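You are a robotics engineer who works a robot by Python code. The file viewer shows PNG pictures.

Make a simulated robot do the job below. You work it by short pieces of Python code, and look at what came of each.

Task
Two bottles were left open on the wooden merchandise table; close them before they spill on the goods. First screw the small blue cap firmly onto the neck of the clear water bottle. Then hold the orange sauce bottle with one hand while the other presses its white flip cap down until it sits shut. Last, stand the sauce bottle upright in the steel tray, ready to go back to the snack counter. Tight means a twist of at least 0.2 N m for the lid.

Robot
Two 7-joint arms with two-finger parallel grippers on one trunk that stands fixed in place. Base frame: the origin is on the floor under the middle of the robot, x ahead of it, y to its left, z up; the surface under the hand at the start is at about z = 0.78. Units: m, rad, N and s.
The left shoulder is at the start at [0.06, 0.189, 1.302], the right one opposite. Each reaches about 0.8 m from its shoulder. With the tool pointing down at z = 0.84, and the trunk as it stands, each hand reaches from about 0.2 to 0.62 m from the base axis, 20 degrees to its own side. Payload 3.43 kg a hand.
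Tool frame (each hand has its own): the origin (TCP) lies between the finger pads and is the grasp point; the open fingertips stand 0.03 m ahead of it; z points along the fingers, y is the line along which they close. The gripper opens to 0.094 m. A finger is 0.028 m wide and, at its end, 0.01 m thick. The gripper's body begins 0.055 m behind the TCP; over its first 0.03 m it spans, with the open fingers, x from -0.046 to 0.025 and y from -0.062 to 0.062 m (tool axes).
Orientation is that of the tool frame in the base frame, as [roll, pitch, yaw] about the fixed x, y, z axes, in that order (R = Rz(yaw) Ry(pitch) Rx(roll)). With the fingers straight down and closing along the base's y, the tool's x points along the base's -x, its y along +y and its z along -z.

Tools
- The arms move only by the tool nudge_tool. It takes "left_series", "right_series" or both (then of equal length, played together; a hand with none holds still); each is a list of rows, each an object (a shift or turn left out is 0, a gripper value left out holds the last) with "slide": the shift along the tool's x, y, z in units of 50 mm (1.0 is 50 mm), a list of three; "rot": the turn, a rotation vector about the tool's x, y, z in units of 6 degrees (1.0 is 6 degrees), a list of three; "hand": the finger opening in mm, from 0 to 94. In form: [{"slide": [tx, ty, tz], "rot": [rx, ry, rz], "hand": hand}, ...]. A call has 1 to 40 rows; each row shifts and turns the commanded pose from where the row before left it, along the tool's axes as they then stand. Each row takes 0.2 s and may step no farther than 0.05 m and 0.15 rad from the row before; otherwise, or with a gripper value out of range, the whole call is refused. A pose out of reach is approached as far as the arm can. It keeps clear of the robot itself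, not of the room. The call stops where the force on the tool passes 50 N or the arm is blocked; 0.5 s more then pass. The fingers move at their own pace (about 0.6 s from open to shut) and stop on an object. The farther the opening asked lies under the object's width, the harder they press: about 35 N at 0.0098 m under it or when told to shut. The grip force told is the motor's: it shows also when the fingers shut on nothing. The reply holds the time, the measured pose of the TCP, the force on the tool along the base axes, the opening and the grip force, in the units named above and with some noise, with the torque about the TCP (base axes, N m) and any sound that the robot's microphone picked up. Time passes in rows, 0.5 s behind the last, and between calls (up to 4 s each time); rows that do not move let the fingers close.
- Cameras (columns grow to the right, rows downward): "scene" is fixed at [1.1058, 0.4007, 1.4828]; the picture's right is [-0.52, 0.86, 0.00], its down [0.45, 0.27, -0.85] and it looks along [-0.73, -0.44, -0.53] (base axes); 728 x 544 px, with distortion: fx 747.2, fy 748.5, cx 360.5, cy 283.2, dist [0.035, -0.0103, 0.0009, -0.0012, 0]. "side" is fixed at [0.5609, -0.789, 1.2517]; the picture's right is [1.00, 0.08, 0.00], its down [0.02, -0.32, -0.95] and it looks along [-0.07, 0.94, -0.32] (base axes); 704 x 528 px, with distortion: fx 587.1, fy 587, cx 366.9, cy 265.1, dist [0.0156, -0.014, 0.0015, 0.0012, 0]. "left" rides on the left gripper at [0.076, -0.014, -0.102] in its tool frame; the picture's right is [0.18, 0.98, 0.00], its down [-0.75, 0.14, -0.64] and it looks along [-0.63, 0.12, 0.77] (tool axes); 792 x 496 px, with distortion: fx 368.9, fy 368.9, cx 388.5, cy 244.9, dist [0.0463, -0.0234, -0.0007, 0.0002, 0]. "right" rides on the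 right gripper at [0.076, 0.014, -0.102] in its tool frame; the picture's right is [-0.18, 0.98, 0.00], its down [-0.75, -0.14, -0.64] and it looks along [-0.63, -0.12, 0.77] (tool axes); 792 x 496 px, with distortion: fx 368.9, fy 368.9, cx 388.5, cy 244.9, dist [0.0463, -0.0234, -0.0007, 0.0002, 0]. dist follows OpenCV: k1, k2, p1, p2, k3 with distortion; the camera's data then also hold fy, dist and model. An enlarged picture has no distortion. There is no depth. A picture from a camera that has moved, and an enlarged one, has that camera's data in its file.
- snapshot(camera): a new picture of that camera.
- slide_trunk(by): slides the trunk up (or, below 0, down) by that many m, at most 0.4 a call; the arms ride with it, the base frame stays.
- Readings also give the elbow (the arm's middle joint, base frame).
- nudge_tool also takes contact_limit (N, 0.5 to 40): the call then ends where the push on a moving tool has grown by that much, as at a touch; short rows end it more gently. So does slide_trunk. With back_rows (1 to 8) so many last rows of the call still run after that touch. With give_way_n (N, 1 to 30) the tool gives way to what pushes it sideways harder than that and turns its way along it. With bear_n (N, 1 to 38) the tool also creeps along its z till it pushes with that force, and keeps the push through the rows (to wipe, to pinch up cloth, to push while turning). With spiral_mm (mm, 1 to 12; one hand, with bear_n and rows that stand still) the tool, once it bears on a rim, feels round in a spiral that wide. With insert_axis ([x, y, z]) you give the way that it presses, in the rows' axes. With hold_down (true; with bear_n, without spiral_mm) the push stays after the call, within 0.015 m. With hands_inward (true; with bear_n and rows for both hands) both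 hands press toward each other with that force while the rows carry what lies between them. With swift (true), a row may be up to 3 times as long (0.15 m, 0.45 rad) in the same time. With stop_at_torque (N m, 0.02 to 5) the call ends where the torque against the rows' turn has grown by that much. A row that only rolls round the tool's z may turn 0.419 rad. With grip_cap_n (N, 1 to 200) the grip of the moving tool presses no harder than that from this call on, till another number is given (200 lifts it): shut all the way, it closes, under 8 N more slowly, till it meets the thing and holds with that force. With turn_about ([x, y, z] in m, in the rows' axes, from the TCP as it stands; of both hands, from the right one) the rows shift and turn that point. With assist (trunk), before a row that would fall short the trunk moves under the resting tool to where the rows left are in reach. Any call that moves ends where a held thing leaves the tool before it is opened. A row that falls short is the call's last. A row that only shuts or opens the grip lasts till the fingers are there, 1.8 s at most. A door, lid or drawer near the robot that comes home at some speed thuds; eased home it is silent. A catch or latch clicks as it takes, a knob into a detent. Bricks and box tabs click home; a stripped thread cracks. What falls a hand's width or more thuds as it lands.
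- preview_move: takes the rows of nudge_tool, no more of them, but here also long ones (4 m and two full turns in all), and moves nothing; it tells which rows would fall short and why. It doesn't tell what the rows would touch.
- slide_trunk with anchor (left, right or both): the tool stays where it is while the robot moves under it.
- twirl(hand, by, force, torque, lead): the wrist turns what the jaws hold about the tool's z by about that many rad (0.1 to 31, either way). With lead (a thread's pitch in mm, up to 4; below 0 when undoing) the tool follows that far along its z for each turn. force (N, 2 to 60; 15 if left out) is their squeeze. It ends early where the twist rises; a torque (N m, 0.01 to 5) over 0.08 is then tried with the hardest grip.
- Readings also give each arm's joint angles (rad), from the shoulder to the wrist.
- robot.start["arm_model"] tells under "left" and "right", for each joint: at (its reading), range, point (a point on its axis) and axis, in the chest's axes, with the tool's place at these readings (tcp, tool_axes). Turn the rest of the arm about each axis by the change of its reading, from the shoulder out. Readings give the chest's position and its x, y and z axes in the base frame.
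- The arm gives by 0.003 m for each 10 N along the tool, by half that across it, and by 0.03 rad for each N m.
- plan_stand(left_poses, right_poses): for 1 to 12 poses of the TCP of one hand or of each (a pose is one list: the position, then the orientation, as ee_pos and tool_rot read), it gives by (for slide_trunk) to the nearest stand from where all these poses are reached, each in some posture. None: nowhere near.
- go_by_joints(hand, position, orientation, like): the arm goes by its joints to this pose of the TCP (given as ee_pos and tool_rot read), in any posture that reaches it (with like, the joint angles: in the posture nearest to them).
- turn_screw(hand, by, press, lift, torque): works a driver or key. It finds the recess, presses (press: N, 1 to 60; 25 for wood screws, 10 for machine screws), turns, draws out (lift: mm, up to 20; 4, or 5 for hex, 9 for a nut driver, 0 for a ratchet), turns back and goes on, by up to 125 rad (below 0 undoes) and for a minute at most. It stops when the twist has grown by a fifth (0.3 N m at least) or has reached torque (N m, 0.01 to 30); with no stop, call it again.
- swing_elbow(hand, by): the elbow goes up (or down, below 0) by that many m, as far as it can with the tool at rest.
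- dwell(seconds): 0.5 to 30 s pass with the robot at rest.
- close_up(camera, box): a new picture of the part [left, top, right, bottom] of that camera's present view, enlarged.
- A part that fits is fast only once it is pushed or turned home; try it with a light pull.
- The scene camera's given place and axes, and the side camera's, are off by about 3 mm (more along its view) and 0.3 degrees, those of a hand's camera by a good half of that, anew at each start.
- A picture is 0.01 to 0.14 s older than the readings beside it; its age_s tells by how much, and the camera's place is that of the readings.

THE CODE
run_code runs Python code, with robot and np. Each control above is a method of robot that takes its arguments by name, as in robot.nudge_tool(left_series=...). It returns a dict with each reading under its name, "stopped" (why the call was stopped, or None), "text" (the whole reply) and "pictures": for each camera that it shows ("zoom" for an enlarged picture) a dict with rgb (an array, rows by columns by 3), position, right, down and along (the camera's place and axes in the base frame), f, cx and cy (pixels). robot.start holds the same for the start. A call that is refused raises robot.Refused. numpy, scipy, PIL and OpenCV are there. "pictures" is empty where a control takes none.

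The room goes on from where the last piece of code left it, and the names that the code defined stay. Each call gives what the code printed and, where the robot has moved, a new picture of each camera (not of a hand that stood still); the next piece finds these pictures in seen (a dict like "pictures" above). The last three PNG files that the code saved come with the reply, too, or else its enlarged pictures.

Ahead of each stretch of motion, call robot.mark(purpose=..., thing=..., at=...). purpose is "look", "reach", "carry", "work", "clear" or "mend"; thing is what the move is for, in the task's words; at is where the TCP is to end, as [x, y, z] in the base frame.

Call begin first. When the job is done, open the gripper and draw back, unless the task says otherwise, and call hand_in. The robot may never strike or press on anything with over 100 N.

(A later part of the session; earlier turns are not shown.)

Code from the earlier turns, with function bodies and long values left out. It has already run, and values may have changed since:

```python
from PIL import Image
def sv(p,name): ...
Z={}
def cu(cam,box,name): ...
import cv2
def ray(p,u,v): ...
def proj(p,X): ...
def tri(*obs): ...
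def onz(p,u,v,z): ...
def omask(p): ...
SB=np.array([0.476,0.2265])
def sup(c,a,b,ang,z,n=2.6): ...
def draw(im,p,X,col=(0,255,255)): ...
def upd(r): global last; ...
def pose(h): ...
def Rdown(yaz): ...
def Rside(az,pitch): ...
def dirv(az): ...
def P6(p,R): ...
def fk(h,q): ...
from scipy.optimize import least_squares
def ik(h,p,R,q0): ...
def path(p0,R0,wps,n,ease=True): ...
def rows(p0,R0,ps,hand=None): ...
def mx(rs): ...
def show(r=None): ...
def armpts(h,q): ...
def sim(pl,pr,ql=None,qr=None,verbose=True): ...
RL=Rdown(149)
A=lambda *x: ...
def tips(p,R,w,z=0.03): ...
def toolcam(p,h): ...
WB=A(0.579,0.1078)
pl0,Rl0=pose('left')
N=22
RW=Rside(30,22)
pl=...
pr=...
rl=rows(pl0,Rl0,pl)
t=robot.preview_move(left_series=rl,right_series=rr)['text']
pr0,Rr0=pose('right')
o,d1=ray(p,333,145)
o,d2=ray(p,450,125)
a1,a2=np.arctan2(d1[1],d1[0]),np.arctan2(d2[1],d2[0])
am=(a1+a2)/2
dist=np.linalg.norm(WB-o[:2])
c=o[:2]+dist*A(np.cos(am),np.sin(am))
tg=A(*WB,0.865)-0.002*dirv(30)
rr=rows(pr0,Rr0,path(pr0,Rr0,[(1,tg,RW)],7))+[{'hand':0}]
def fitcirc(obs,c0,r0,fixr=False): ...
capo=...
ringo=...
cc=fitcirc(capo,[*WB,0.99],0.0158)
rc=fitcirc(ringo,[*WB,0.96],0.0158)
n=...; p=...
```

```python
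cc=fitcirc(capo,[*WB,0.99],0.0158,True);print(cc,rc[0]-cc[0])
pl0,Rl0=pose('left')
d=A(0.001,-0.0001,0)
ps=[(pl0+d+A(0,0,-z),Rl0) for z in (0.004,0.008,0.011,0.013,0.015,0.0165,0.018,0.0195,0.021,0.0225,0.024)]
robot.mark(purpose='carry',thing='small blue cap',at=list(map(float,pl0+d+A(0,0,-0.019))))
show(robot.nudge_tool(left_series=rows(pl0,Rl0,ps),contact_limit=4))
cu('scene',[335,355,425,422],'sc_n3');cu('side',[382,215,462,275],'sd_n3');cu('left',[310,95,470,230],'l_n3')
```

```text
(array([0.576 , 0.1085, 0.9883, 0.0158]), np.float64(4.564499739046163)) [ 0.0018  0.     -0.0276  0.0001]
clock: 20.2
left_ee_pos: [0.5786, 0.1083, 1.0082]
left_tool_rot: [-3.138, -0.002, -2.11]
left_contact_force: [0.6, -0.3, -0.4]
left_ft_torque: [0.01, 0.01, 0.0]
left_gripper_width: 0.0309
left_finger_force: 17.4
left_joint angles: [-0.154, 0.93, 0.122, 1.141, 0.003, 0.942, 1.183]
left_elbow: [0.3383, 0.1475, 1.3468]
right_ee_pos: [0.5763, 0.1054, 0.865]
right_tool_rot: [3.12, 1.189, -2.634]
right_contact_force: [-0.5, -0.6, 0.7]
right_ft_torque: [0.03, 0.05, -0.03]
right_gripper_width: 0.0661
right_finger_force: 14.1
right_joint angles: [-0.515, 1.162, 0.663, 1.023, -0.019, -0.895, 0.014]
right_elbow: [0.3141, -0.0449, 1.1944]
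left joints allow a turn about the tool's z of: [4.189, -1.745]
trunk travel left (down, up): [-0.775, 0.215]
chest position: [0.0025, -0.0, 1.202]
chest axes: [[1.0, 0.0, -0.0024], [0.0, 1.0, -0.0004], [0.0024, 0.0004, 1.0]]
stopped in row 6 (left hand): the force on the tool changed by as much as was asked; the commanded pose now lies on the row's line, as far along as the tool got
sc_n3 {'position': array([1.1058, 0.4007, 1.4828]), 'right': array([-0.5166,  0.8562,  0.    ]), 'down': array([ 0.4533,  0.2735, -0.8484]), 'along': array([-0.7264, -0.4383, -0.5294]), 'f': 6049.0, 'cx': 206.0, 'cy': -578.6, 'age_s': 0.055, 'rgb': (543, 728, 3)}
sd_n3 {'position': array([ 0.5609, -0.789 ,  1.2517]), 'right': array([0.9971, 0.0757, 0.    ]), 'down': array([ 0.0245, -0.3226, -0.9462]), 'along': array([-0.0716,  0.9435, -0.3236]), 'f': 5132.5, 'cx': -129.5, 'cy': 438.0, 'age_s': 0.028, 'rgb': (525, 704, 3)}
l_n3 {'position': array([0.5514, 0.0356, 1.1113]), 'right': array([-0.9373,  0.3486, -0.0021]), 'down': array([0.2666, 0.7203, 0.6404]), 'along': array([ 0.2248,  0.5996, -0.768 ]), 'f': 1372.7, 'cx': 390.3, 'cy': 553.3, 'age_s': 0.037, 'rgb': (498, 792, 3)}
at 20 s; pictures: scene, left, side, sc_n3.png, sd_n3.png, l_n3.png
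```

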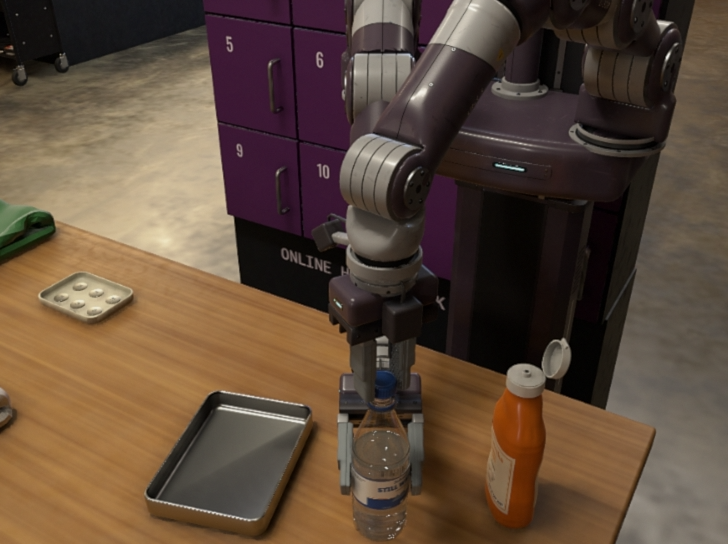

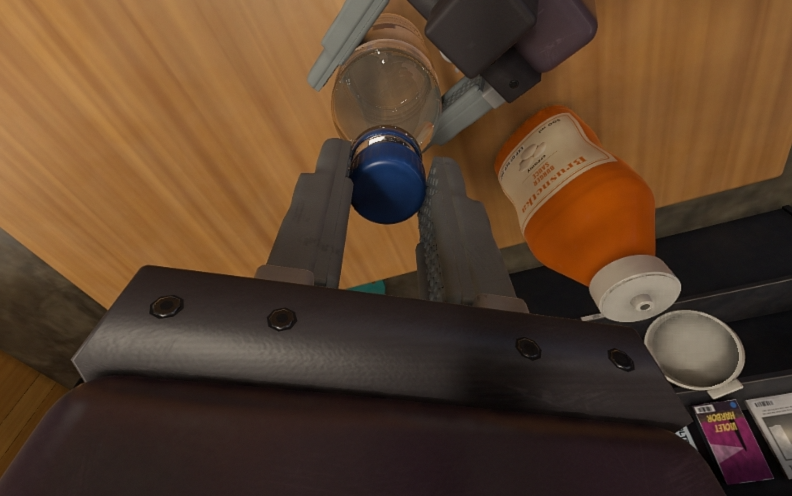

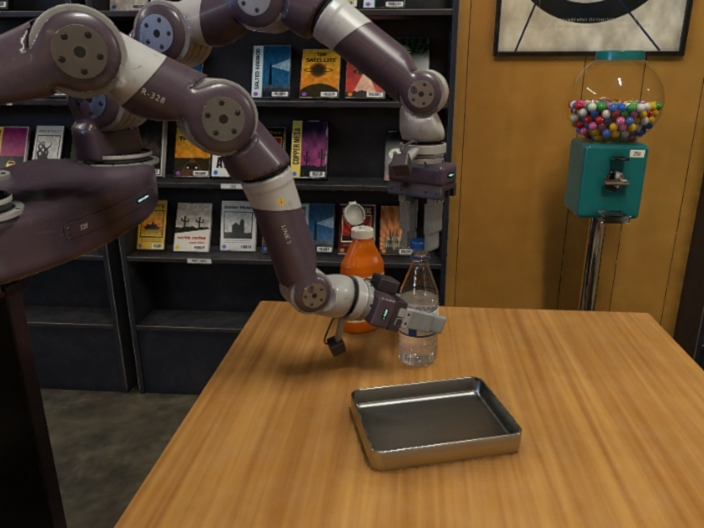

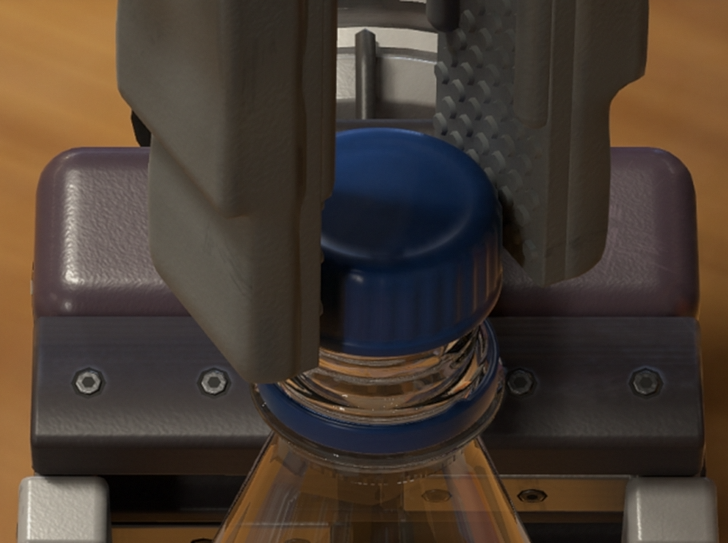

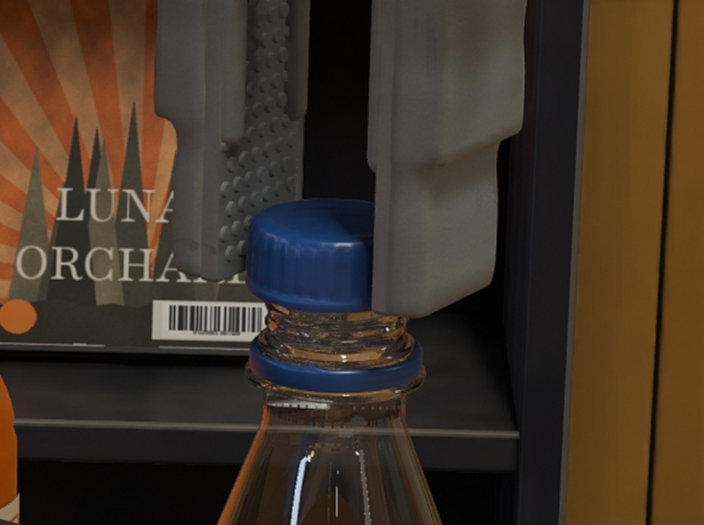

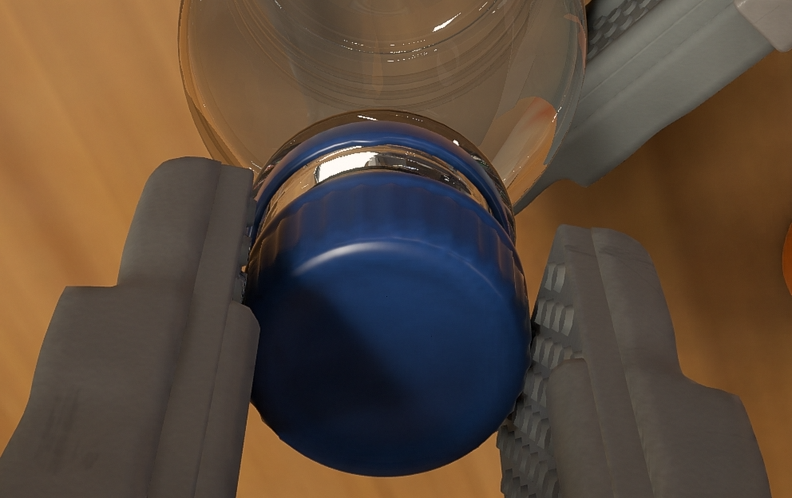

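```python
for n,box in (('sc_n3',(230,110,550,490)),('sd_n3',(215,180,455,420)),('l_n3',(220,90,560,490))):
    im=Image.fromarray(np.clip((Z[n]['rgb']/255.)**0.6*255,0,255).astype(np.uint8)).crop(box)
    k=3 if n=='sd_n3' else 2
    im.resize((im.width*k,im.height*k),Image.LANCZOS).save(n+'_x.png')
```

```text
at 20 s; pictures: sc_n3_x.png, sd_n3_x.png, l_n3_x.png
```

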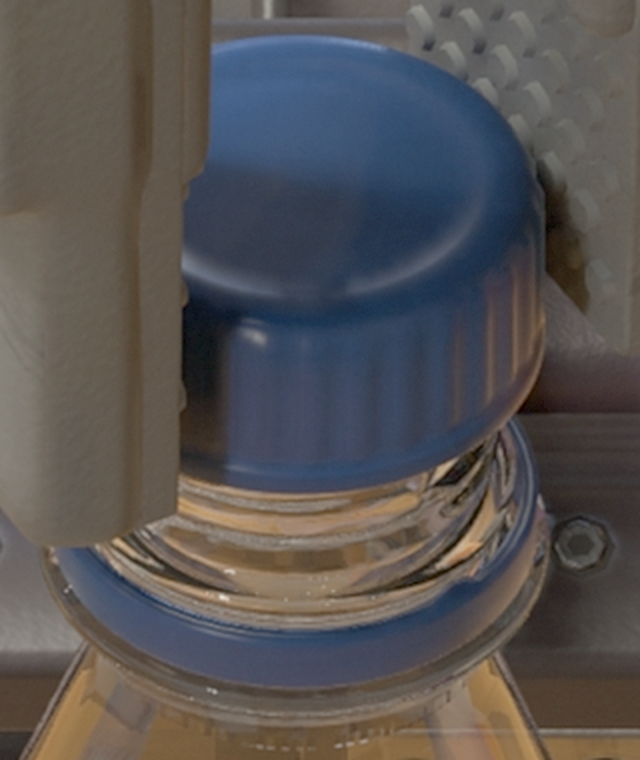

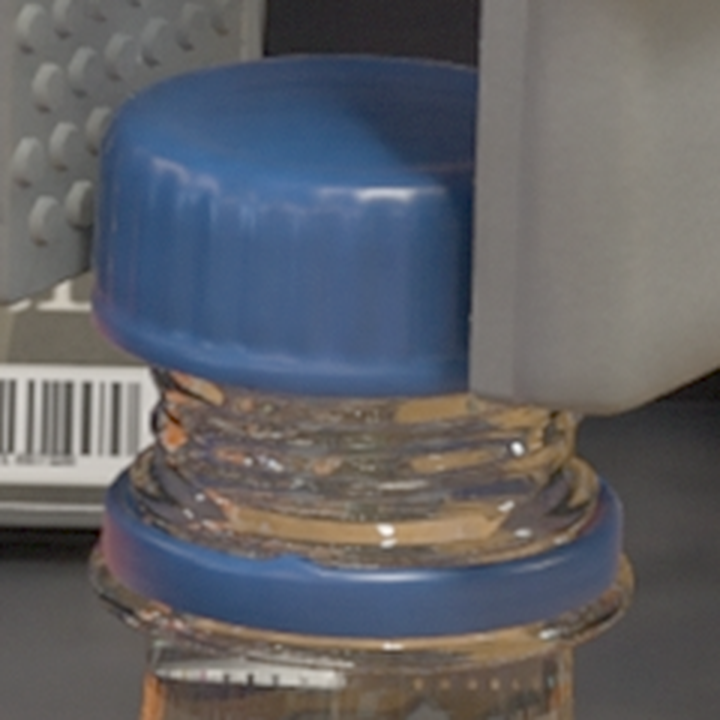

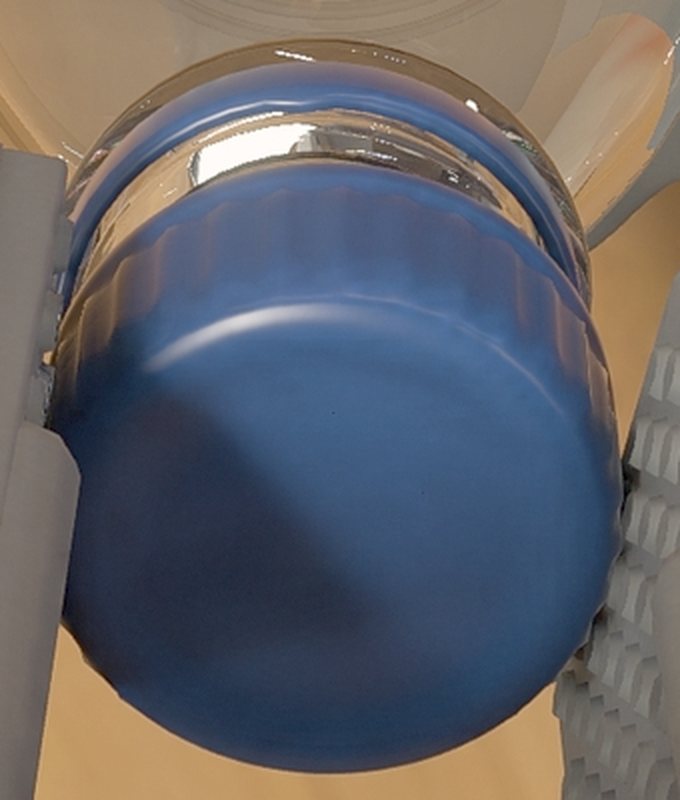

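```python
pl0,Rl0=pose('left')
robot.mark(purpose='work',thing='small blue cap',at=list(map(float,pl0+A(0.001,0.0003,-0.005))))
rl=rows(pl0,Rl0,[(pl0+A(0.001,0.0003,0),Rl0)])+[{'slide':[0,0,0]}]*5
show(robot.nudge_tool(left_series=rl,bear_n=5))
def neckpics(k):
    cu('scene',[335,355,425,422],'sc_n'+k);cu('side',[395,225,445,275],'sd_n'+k);cu('left',[310,95,470,230],'l_n'+k)
_cu=cu
def cu(cam,box,name):
    p=robot.close_up(camera=cam,box=box)['pictures']['zoom']; Z[name]=p
    Image.fromarray(np.clip((p['rgb']/255.)**0.75*255,0,255).astype(np.uint8)).save(name+'.png');return p
neckpics('4')
```

```text
clock: 21.5
left_ee_pos: [0.5797, 0.1086, 1.0024]
left_tool_rot: [-3.137, -0.003, -2.11]
left_contact_force: [-1.2, -1.2, 5.7]
left_mean force: [-0.21, -0.09, 2.02]
left_ft_torque: [-0.05, 0.06, 0.02]
left_gripper_width: 0.0309
left_finger_force: 17.0
left_joint angles: [-0.152, 0.948, 0.124, 1.131, 0.005, 0.934, 1.182]
left_elbow: [0.3452, 0.1464, 1.3389]
right_ee_pos: [0.5764, 0.1055, 0.865]
right_tool_rot: [3.12, 1.189, -2.634]
right_contact_force: [1.9, 0.2, 0.3]
right_mean force: [0.65, 0.18, 0.16]
right_ft_torque: [0.0, 0.12, 0.0]
right_gripper_width: 0.0661
right_finger_force: 13.8
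right_joint angles: [-0.515, 1.164, 0.66, 1.019, -0.019, -0.892, 0.014]
right_elbow: [0.3131, -0.0465, 1.1905]
left joints allow a turn about the tool's z of: [4.189, -1.745]
trunk travel left (down, up): [-0.775, 0.215]
chest position: [0.0019, -0.0001, 1.2021]
chest axes: [[1.0, 0.0, -0.0019], [0.0, 1.0, -0.0003], [0.0019, 0.0003, 1.0]]
at 22 s; pictures: scene, left, side, sc_n4.png, sd_n4.png, l_n4.png
```

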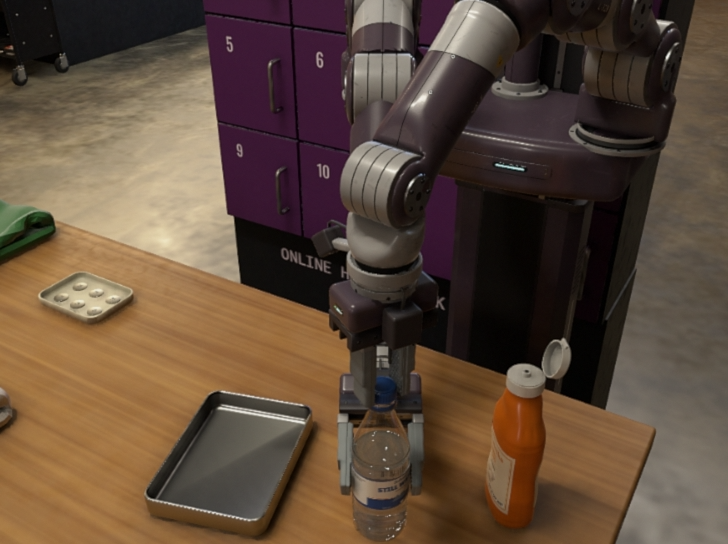

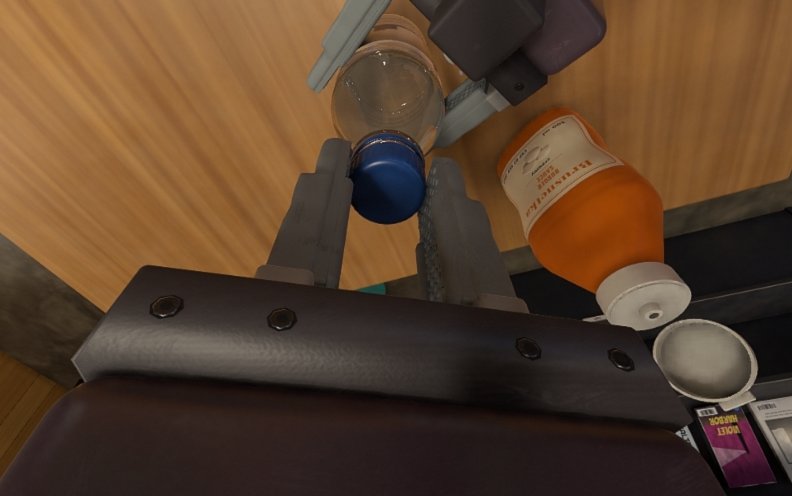

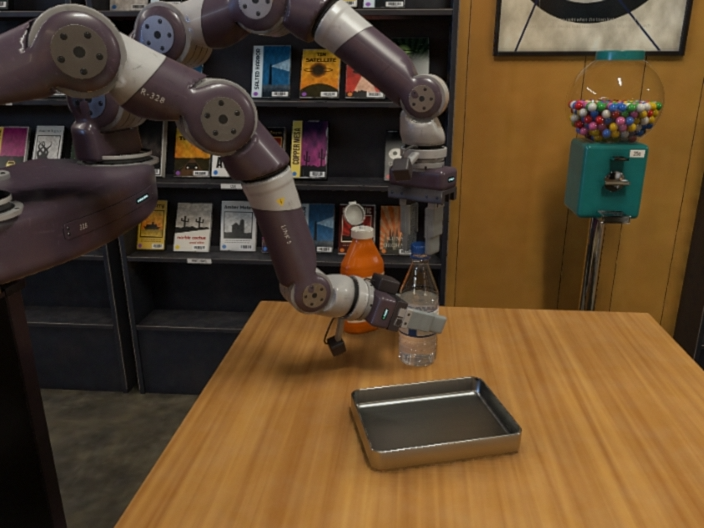

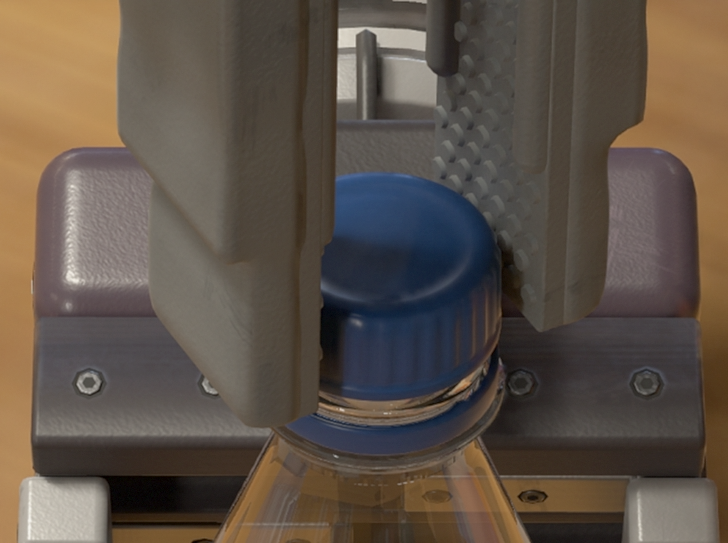

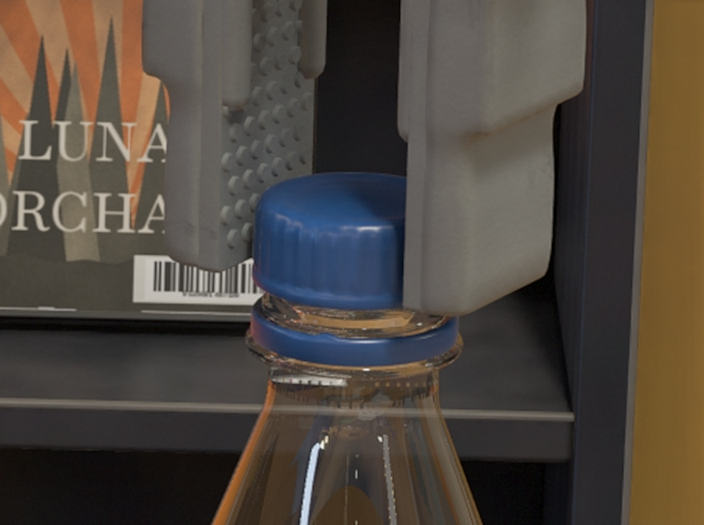

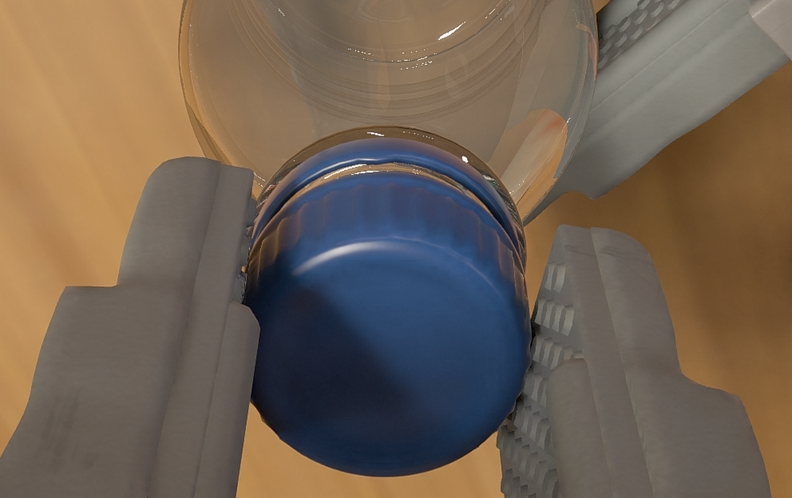

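```python
pl0,Rl0=pose('left')
robot.mark(purpose='work',thing='small blue cap',at=list(map(float,pl0+A(0,0,-0.002))))
steps=[0.12,0.22]+[0.3]*12+[0.1]
rl=[{'rot':[0,0,s/np.radians(6)]} for s in steps]
show(robot.nudge_tool(left_series=rl,bear_n=4,stop_at_torque=0.25))
neckpics('5')
```

```text
clock: 24.9
left_ee_pos: [0.5801, 0.1082, 1.0006]
left_tool_rot: [-3.141, -0.002, 0.129]
left_contact_force: [0.8, 0.0, 2.4]
left_ft_torque: [0.27, 0.02, 0.03]
left_gripper_width: 0.0308
left_finger_force: 21.4
left_joint angles: [-0.155, 0.932, 0.164, 1.105, -0.003, 0.935, -2.855]
left_elbow: [0.3423, 0.1468, 1.3398]
right_ee_pos: [0.5761, 0.1055, 0.8651]
right_tool_rot: [3.127, 1.189, -2.629]
right_contact_force: [-0.9, 0.2, 0.7]
right_ft_torque: [-0.03, 0.0, -0.02]
right_gripper_width: 0.0661
right_finger_force: 13.9
right_joint angles: [-0.517, 1.162, 0.663, 1.023, -0.016, -0.897, 0.01]
right_elbow: [0.3131, -0.0465, 1.1905]
left joints allow a turn about the tool's z of: [0.0, -5.76]
trunk travel left (down, up): [-0.775, 0.215]
chest position: [0.0023, 0.0002, 1.202]
chest axes: [[1.0, 0.0, -0.0022], [0.0, 1.0, -0.0006], [0.0022, 0.0006, 1.0]]
at 25 s; pictures: scene, left, side, sc_n5.png, sd_n5.png, l_n5.png
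```

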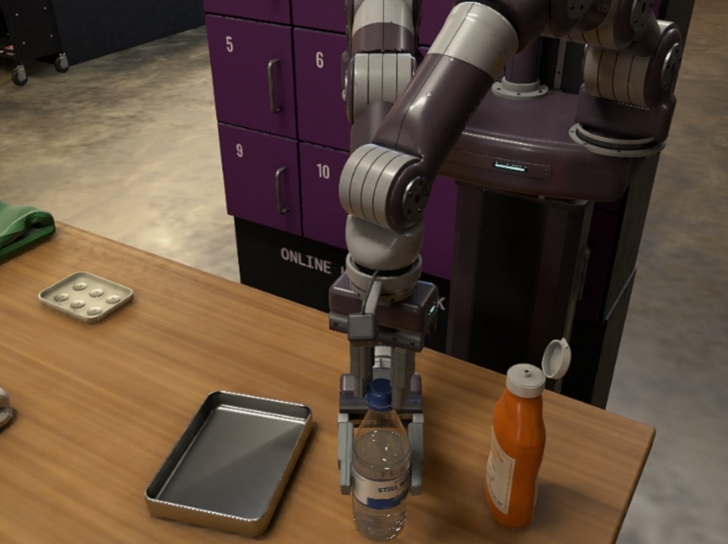

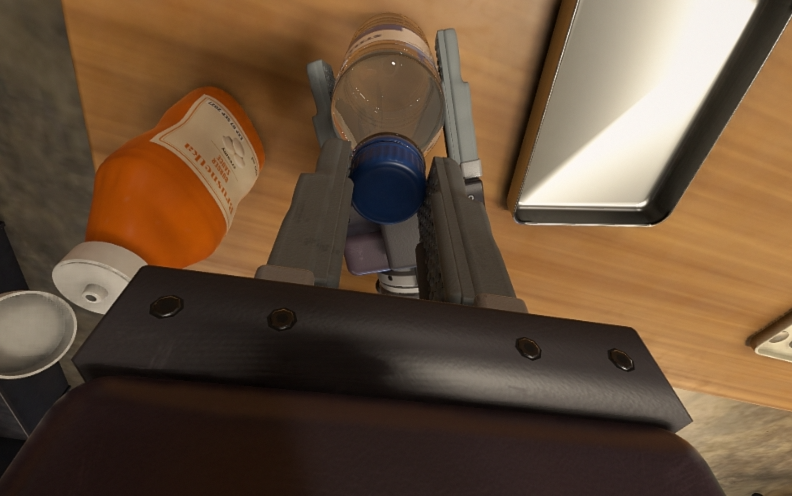

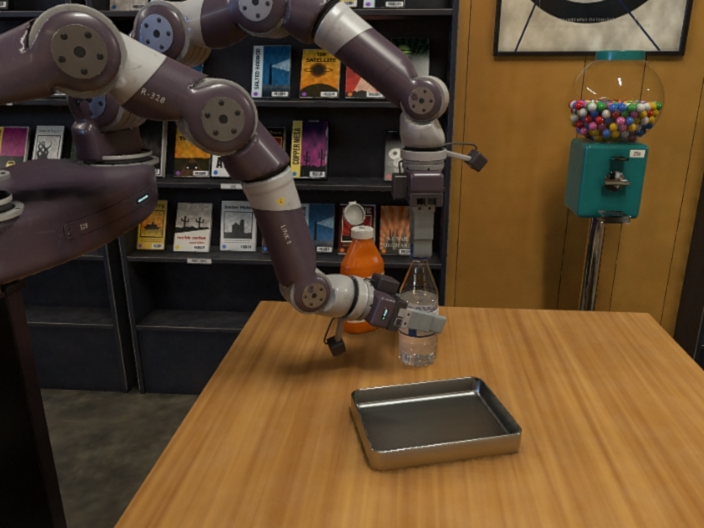

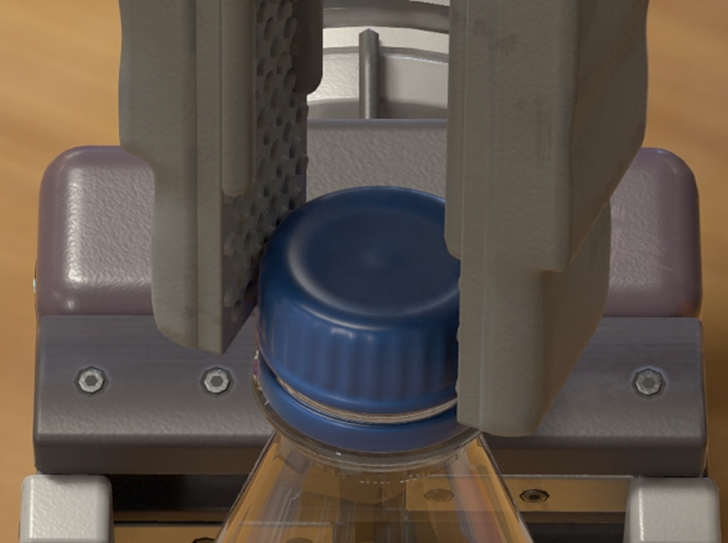

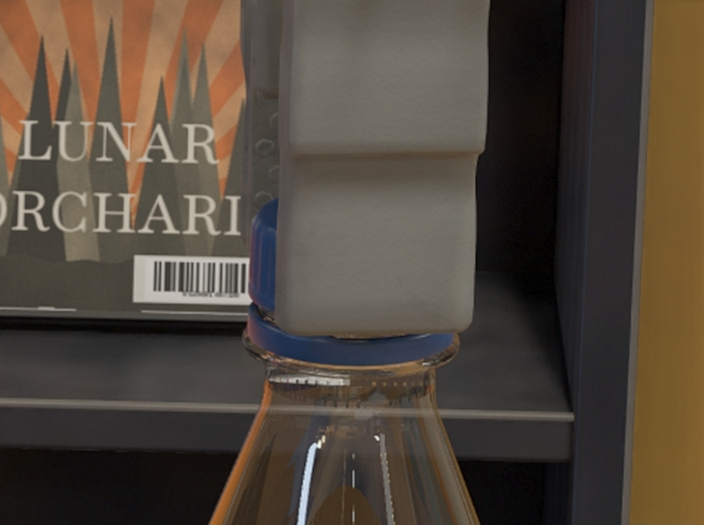

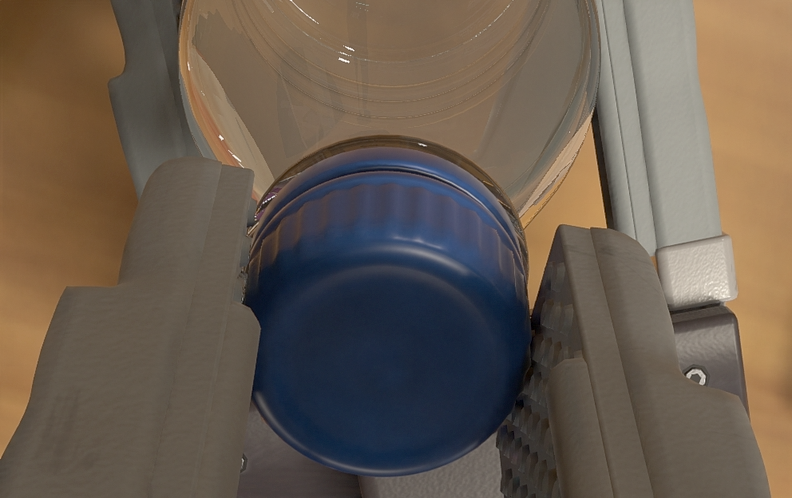

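```python
pl0,Rl0=pose('left')
lab0=robot.snapshot(camera='right')['pictures']['right']['rgb'].copy()
robot.mark(purpose='work',thing='small blue cap',at=list(map(float,pl0+A(0,0,-0.002))))
show(robot.twirl(hand='left',by=7,force=20,torque=0.35,lead=2.8))
neckpics('6')
lab1=robot.snapshot(camera='right')['pictures']['right']['rgb']
Image.fromarray(np.hstack([lab0[:320,220:560],lab1[:320,220:560]])).save('lab.png')
```

```text
clock: 36.7
left_ee_pos: [0.581, 0.1096, 0.9991]
left_tool_rot: [-3.136, -0.011, -2.63]
left_contact_force: [0.2, -0.5, 0.1]
left_mean force: [-0.36, -0.33, 0.01]
left_ft_torque: [0.0, -0.04, -0.05]
left_gripper_width: 0.0476
left_finger_force: 0.0
left_joint angles: [-0.15, 0.927, 0.194, 1.07, 0.012, 0.955, 0.653]
left_elbow: [0.343, 0.146, 1.3384]
right_ee_pos: [0.5762, 0.1056, 0.8649]
right_tool_rot: [3.126, 1.189, -2.629]
right_contact_force: [-0.7, 0.4, 0.7]
right_mean force: [-0.47, 0.36, -0.05]
right_ft_torque: [-0.02, -0.03, 0.02]
right_gripper_width: 0.066
right_finger_force: 13.2
right_joint angles: [-0.517, 1.162, 0.663, 1.021, -0.017, -0.897, 0.01]
right_elbow: [0.3131, -0.0465, 1.1905]
trunk travel left (down, up): [-0.775, 0.215]
chest position: [0.0026, 0.0003, 1.202]
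chest axes: [[1.0, 0.0, -0.0025], [0.0, 1.0, -0.0007], [0.0025, 0.0007, 1.0]]
fingers rolled: 0.559
strokes: 2
stopped: the twist at the wrist rose to the torque asked for
at 37 s; pictures: scene, left, side, sd_n6.png, l_n6.png, lab.png
```

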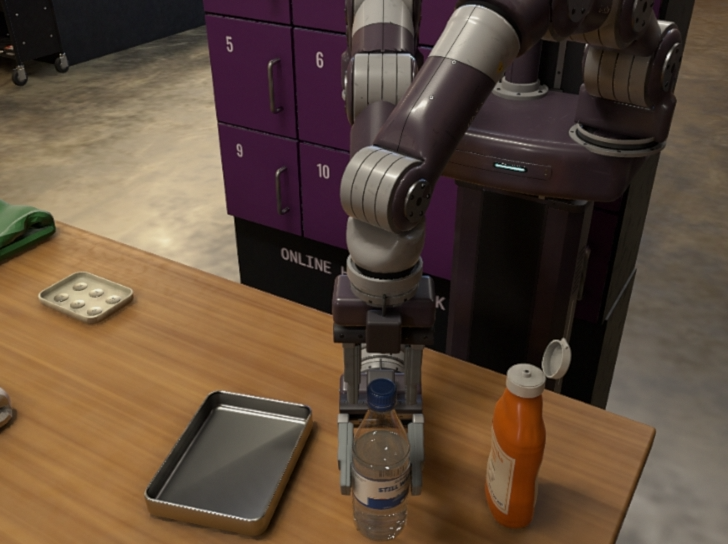

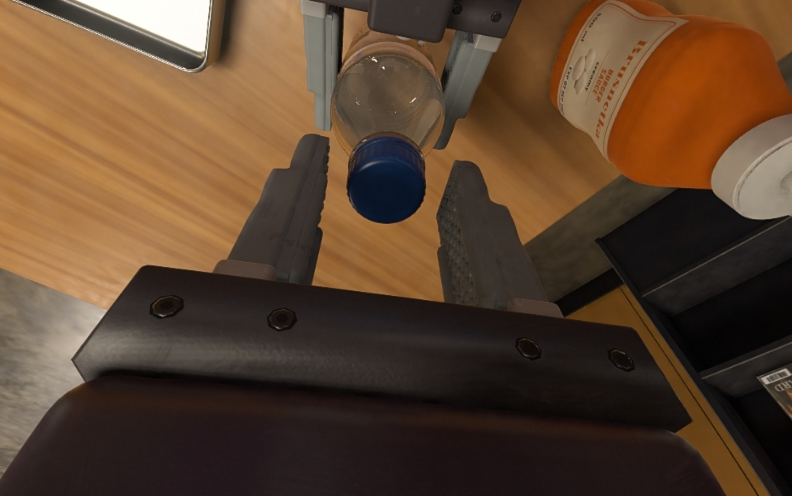

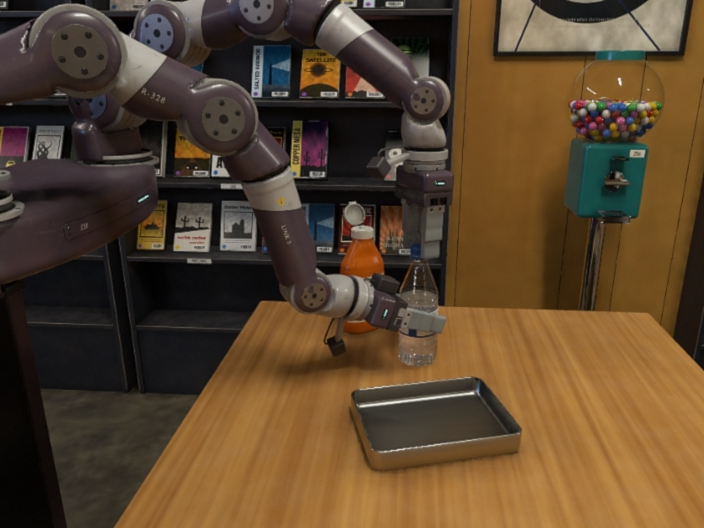

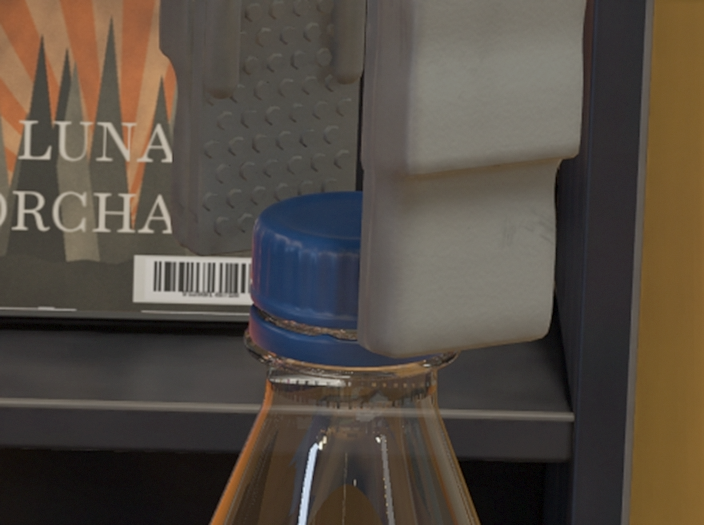

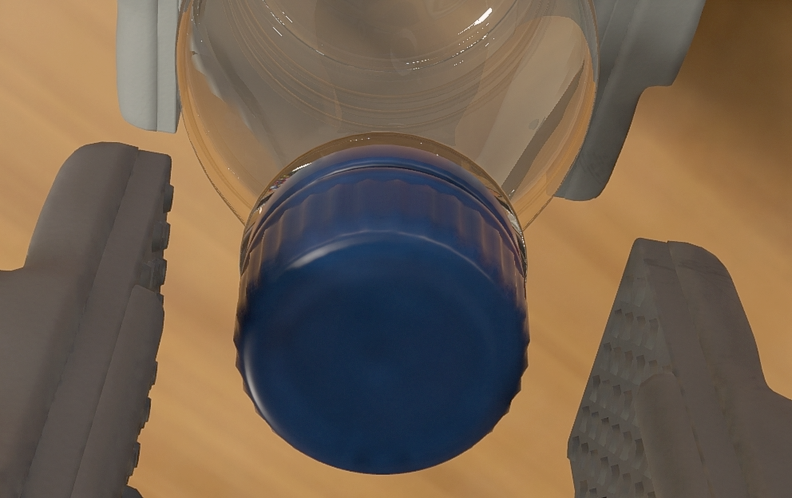

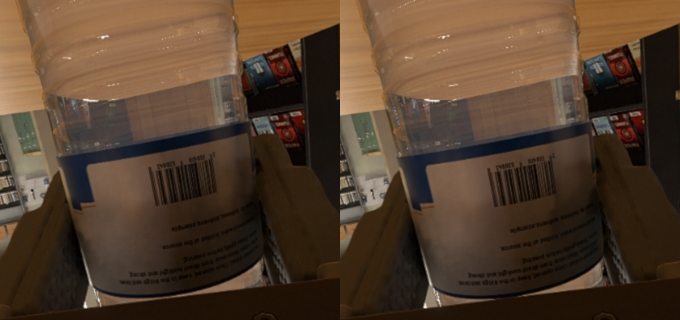

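```python
cu('scene',[355,370,410,418],'sc_n7')
# flip-cap model: hinge at radius rh, height zh, lid radius rl, thickness tl, open angle th, azimuth az
def lid(c,az,th,rh=0.0205,zh=0.973,rl=0.0195,tl=0.011):
    u=dirv(az);w=np.cross([0,0,1],u);up=A(0,0,1);t=np.radians(th)
    H=A(c[0],c[1],zh)+rh*u
    e1=-u*np.cos(t)+up*np.sin(t);e3=u*np.sin(t)+up*np.cos(t)
    a=np.linspace(0,2*np.pi,90)[:,None]
    rim=H+rh*e1+rl*(np.cos(a)*e1+np.sin(a)*w)
    return rim,rim+tl*e3,H,e1,e3
print(tri(('sc_sauce_top',306,209),('sd_sauce_top',249,208)),tri(('sc_sauce_top',481,79),('sd_sauce_top',190,69)))
rimpts={'sc_sauce_top':[(376,180),(383,135),(405,92),(437,68),(462,78),(474,115),(467,165),(445,213),(410,237),(385,222)],
'sd_sauce_top':[(149,140),(165,98),(205,80),(245,98),(265,145),(250,188),(210,207),(168,186)]}
basepts={'sc_sauce_top':[(216,226),(235,263),(280,283),(325,285),(370,270),(389,238)],'sd_sauce_top':[(184,232),(210,243),(250,245),(295,240),(315,229)]}
bc=fitcirc(basepts,[*SB,0.972],0.02);print('base top',bc)
def f(x):
    res=[]
    for n,pts in rimpts.items():
        U=proj(Z[n],lid(bc[0],x[0],x[1],x[2],x[3],x[4])[0]).astype(np.float32)
        res+=[cv2.pointPolygonTest(U,(float(u),float(v)),True) for u,v in pts]
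    return np.array(res)
st=A(.2,.2,5e-5,5e-5,5e-5)
s=least_squares(f,[125,110,0.0205,0.973,0.0195],x_scale=st,jac=lambda x:np.stack([(f(x+e*st)-f(x-e*st))/(2*(e@st)) for e in np.eye(5)],1));print(s.x,abs(s.fun).max())
out=[]
for n in ('sc_sauce_top','sd_sauce_top','l_sauce_top'):
    p=Z[n];im=p['rgb'].copy();a,b,H,e1,e3=lid(bc[0],*s.x)
    draw(im,p,a);draw(im,p,b,(255,0,0));draw(im,p,sup(bc[0],bc[0][3],bc[0][3],0,bc[0][2],2),(0,0,255));out.append(im[:490,100:560])
Image.fromarray(np.hstack(out)).save('o.png');print(H)
```

```text
(array([0.4749, 0.2277, 0.9783]), [0.9, 0.9]) (array([0.454 , 0.2579, 1.0147]), [0.8, 0.8])
base top (array([0.4745, 0.2273, 0.9718, 0.0203]), np.float64(3.5580057997373586))
[124.2044 111.8607   0.0193   0.9758   0.0203] 6.990939915269877
[0.4637 0.2433 0.9758]
at 37 s; pictures: sc_n7.png, o.png
```

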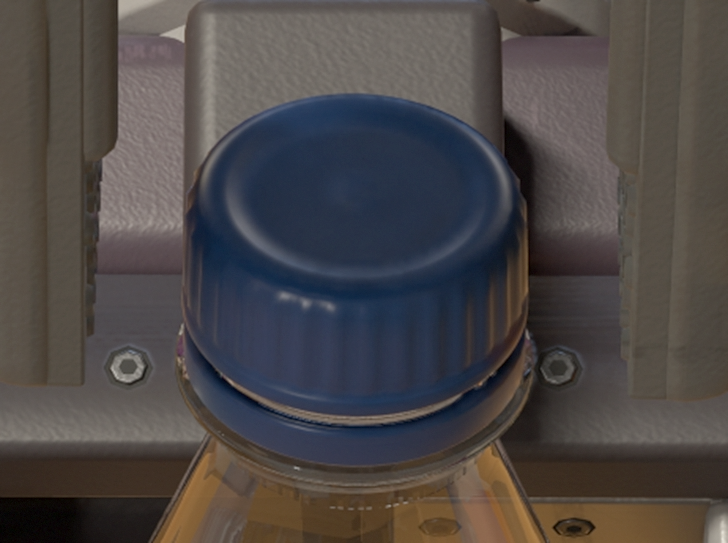

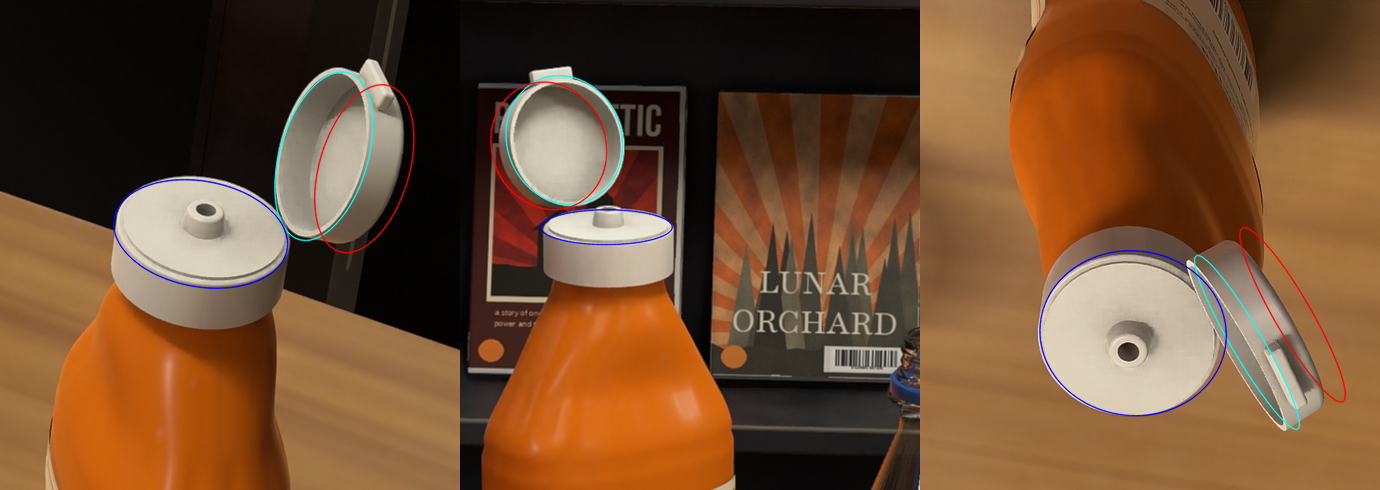

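```python
o,d=ray(seen['side'],335,356);print('housing low',o+d*(0.05-o[1])/d[1])
SB=A(0.4762,0.2274);AZ=124.3;U=dirv(AZ)
RF=Rdown(AZ);RS=Rside(AZ-90,22)
pl0,Rl0=pose('left');pr0,Rr0=pose('right')
def sp(s,z): return A(*SB,z)+s*U
N=24
tgR=A(*SB,0.866)-0.008*dirv(AZ-90)
pr=path(pr0,Rr0,[(0.27,A(*WB,0.878)-0.078*dirv(30),Rside(32,22)),(0.43,A(0.468,0.082,0.882),Rside(43,22)),(0.66,A(*SB,0.880)-0.094*dirv(53),Rside(50,22)),(0.84,A(*SB,0.872)-0.048*dirv(44),Rside(43,22)),(1,tgR,RS)],N)
pl=path(pl0,Rl0,[(0.12,pl0+A(0,0,0.022),Rl0),(0.5,sp(-0.04,1.06),RF),(0.78,sp(0.045,1.066),RF),(0.88,sp(0.068,1.058),RF),(1,sp(0.070,1.033),RF)],N)
pr=[(pr0,Rr0)]*2+pr;pl=pl+[pl[-1]]*2
ql,qr=sim(pl,pr)
def fingerpts(p,R,w):
    return p+R.apply([[x,s*(w/2+t),z] for s in (1,-1) for x in (-.014,.014) for t in (0,.015) for z in np.linspace(-0.055,0.03,9)])
So=sup(SB,0.041,0.027,np.radians(AZ-90),0)[:,:2].astype(np.float32)
print('sauce',[round(min(-cv2.pointPolygonTest(So,(float(x),float(y)),True) for x,y,z in fingerpts(p,R,0.094)),3) for p,R in pr])
print('water',[round(float(np.linalg.norm(fingerpts(p,R,0.094)[:,:2]-WB,axis=1).min()-0.033),3) for p,R in pr])
rl=rows(pl0,Rl0,pl,hand=[None]*8+[0]*18);rr=rows(pr0,Rr0,pr,hand=94);print(mx(rl),mx(rr))
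t=robot.preview_move(left_series=rl,right_series=rr)['text'];print(t)
```

```text
housing low [0.4458 0.05   0.8084]
dist [0.1  0.11 0.11 0.12 0.13 0.14 0.14 0.15 0.16 0.17 0.18 0.19 0.19 0.19 0.19 0.19 0.19 0.19 0.19 0.18 0.17 0.17 0.16 0.15 0.15 0.15] 
err 0.014 
ql [ 0.25  0.64 -0.08  1.99  0.    0.58  0.35] qr [-0.88  1.15  0.67  1.05  0.33 -0.93 -0.09]
sauce [0.066, 0.066, 0.068, 0.071, 0.073, 0.074, 0.074, 0.072, 0.069, 0.063, 0.054, 0.047, 0.043, 0.038, 0.035, 0.033, 0.033, 0.027, 0.021, 0.018, 0.018, 0.019, 0.019, 0.02, 0.02, 0.02]
water [0.013, 0.013, 0.011, 0.009, 0.007, 0.006, 0.009, 0.015, 0.025, 0.03, 0.029, 0.031, 0.033, 0.036, 0.044, 0.055, 0.063, 0.064, 0.063, 0.062, 0.062, 0.062, 0.062, 0.062, 0.062, 0.062]
(np.float64(0.0228), np.float64(0.013)) (np.float64(0.0244), np.float64(0.065))
every row is in reach
at 37 s; pictures: scene, side
```

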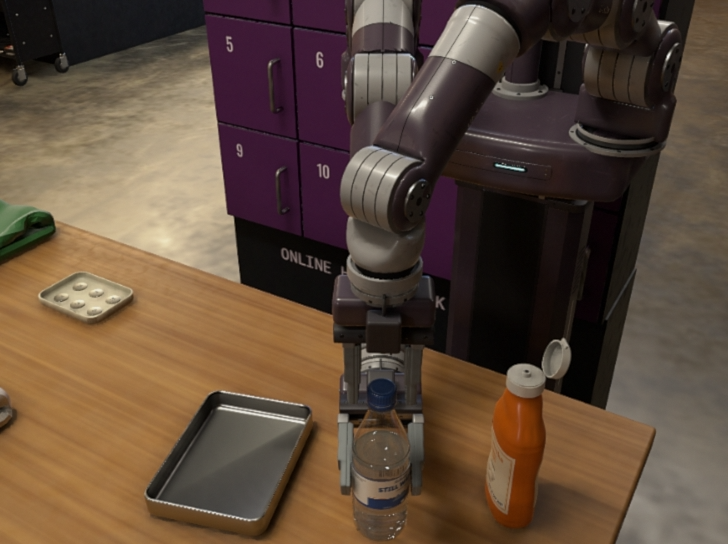

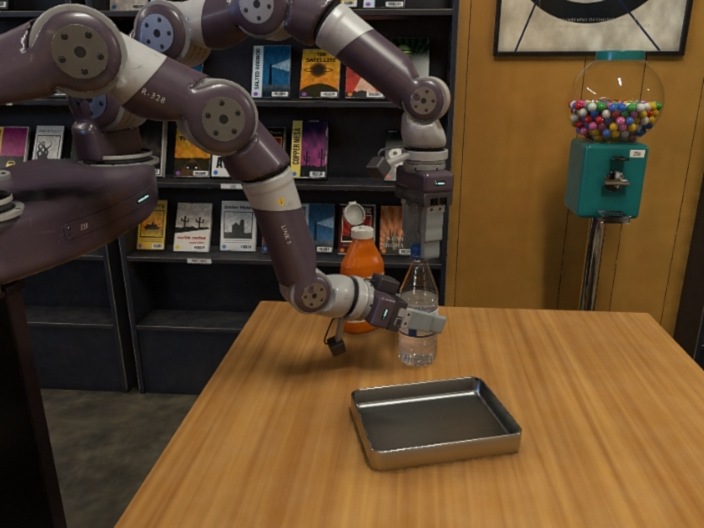

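```python
RS=Rside(AZ-90,25);tgR=A(*SB,0.868)-0.009*dirv(AZ-90)
pl0,Rl0=pose('left');pr0,Rr0=pose('right')
bk=pr0-0.074*dirv(30)+A(0,0,0.013)
pr=[(pr0,Rr0)]*3+path(pr0,Rr0,[(1,bk,Rside(30,23))],5)
pl=path(pl0,Rl0,[(0.45,pl0+A(0,0,0.022),Rl0),(1,pl0+A(-0.025,0.027,0.04),RF)],8)
robot.mark(purpose='clear',thing='clear water bottle',at=list(map(float,bk)))
r=upd(robot.nudge_tool(left_series=rows(pl0,Rl0,pl),right_series=rows(pr0,Rr0,pr,hand=94)));print(r['stopped'],r['left_ee_pos'],r['right_ee_pos'],r['right_gripper_width'])
assert r['stopped'] is None
pl0,Rl0=pose('left');pr0,Rr0=pose('right')
N=16
pr=path(pr0,Rr0,[(0.24,A(0.468,0.082,0.882),Rside(42,24)),(0.55,A(*SB,0.880)-0.094*dirv(53),Rside(50,25)),(0.79,A(*SB,0.874)-0.048*dirv(44),Rside(43,25)),(1,tgR,RS)],N)
pl=path(pl0,Rl0,[(0.33,sp(-0.04,1.063),RF),(0.68,sp(0.045,1.067),RF),(0.83,sp(0.069,1.058),RF),(1,sp(0.070,1.033),RF)],N)
print('sauce',min(min(-cv2.pointPolygonTest(So,(float(x),float(y)),True) for x,y,z in fingerpts(p,R,0.094)) for p,R in pr))
print('water',min(float(np.linalg.norm(fingerpts(p,R,0.094)[:,:2]-WB,axis=1).min()-0.033) for p,R in pr))
rl=rows(pl0,Rl0,pl,hand=0);rr=rows(pr0,Rr0,pr);print(mx(rl),mx(rr))
t=robot.preview_move(left_series=rl,right_series=rr)['text'];print(t)
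if t=='every row is in reach':
    robot.mark(purpose='reach',thing='orange sauce bottle',at=list(map(float,tgR)))
    show(robot.nudge_tool(left_series=rl,right_series=rr))
    cu('scene',[420,300,660,540],'sc_s3');cu('side',[290,170,450,340],'sd_s3')
```

```text
None [0.5552, 0.1364, 1.0388] [0.5104, 0.07, 0.8785] 0.094
sauce 0.018207982288031353
water 0.030661567082251
(np.float64(0.0218), np.float64(0.002)) (np.float64(0.0265), np.float64(0.053))
every row is in reach
clock: 42.5
left_ee_pos: [0.4353, 0.2864, 1.0352]
left_tool_rot: [3.14, 0.005, -2.547]
left_contact_force: [-0.5, -0.3, -0.3]
left_ft_torque: [-0.02, -0.02, 0.0]
left_gripper_width: 0.0001
left_finger_force: 5.1
left_joint angles: [0.248, 0.443, 0.29, 1.787, -0.007, 0.618, 0.354]
left_elbow: [0.2529, 0.2387, 1.4408]
right_ee_pos: [0.4713, 0.222, 0.8673]
right_tool_rot: [3.127, 1.136, -2.56]
right_contact_force: [0.1, 0.8, 0.4]
right_ft_torque: [0.01, 0.0, -0.04]
right_gripper_width: 0.094
right_finger_force: 0.1
right_joint angles: [-0.873, 1.107, 0.681, 1.072, 0.326, -0.867, -0.091]
right_elbow: [0.2468, 0.0329, 1.2049]
left joints allow a turn about the tool's z of: [3.316, -2.618]
right joints allow a turn about the tool's z of: [3.142, -2.793]
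trunk travel left (down, up): [-0.775, 0.215]
chest position: [0.002, 0.0014, 1.2017]
chest axes: [[1.0, 0.0, -0.0016], [0.0, 1.0, -0.0014], [0.0016, 0.0014, 1.0]]
at 42 s; pictures: scene, right, left, side, sc_s3.png, sd_s3.png
```

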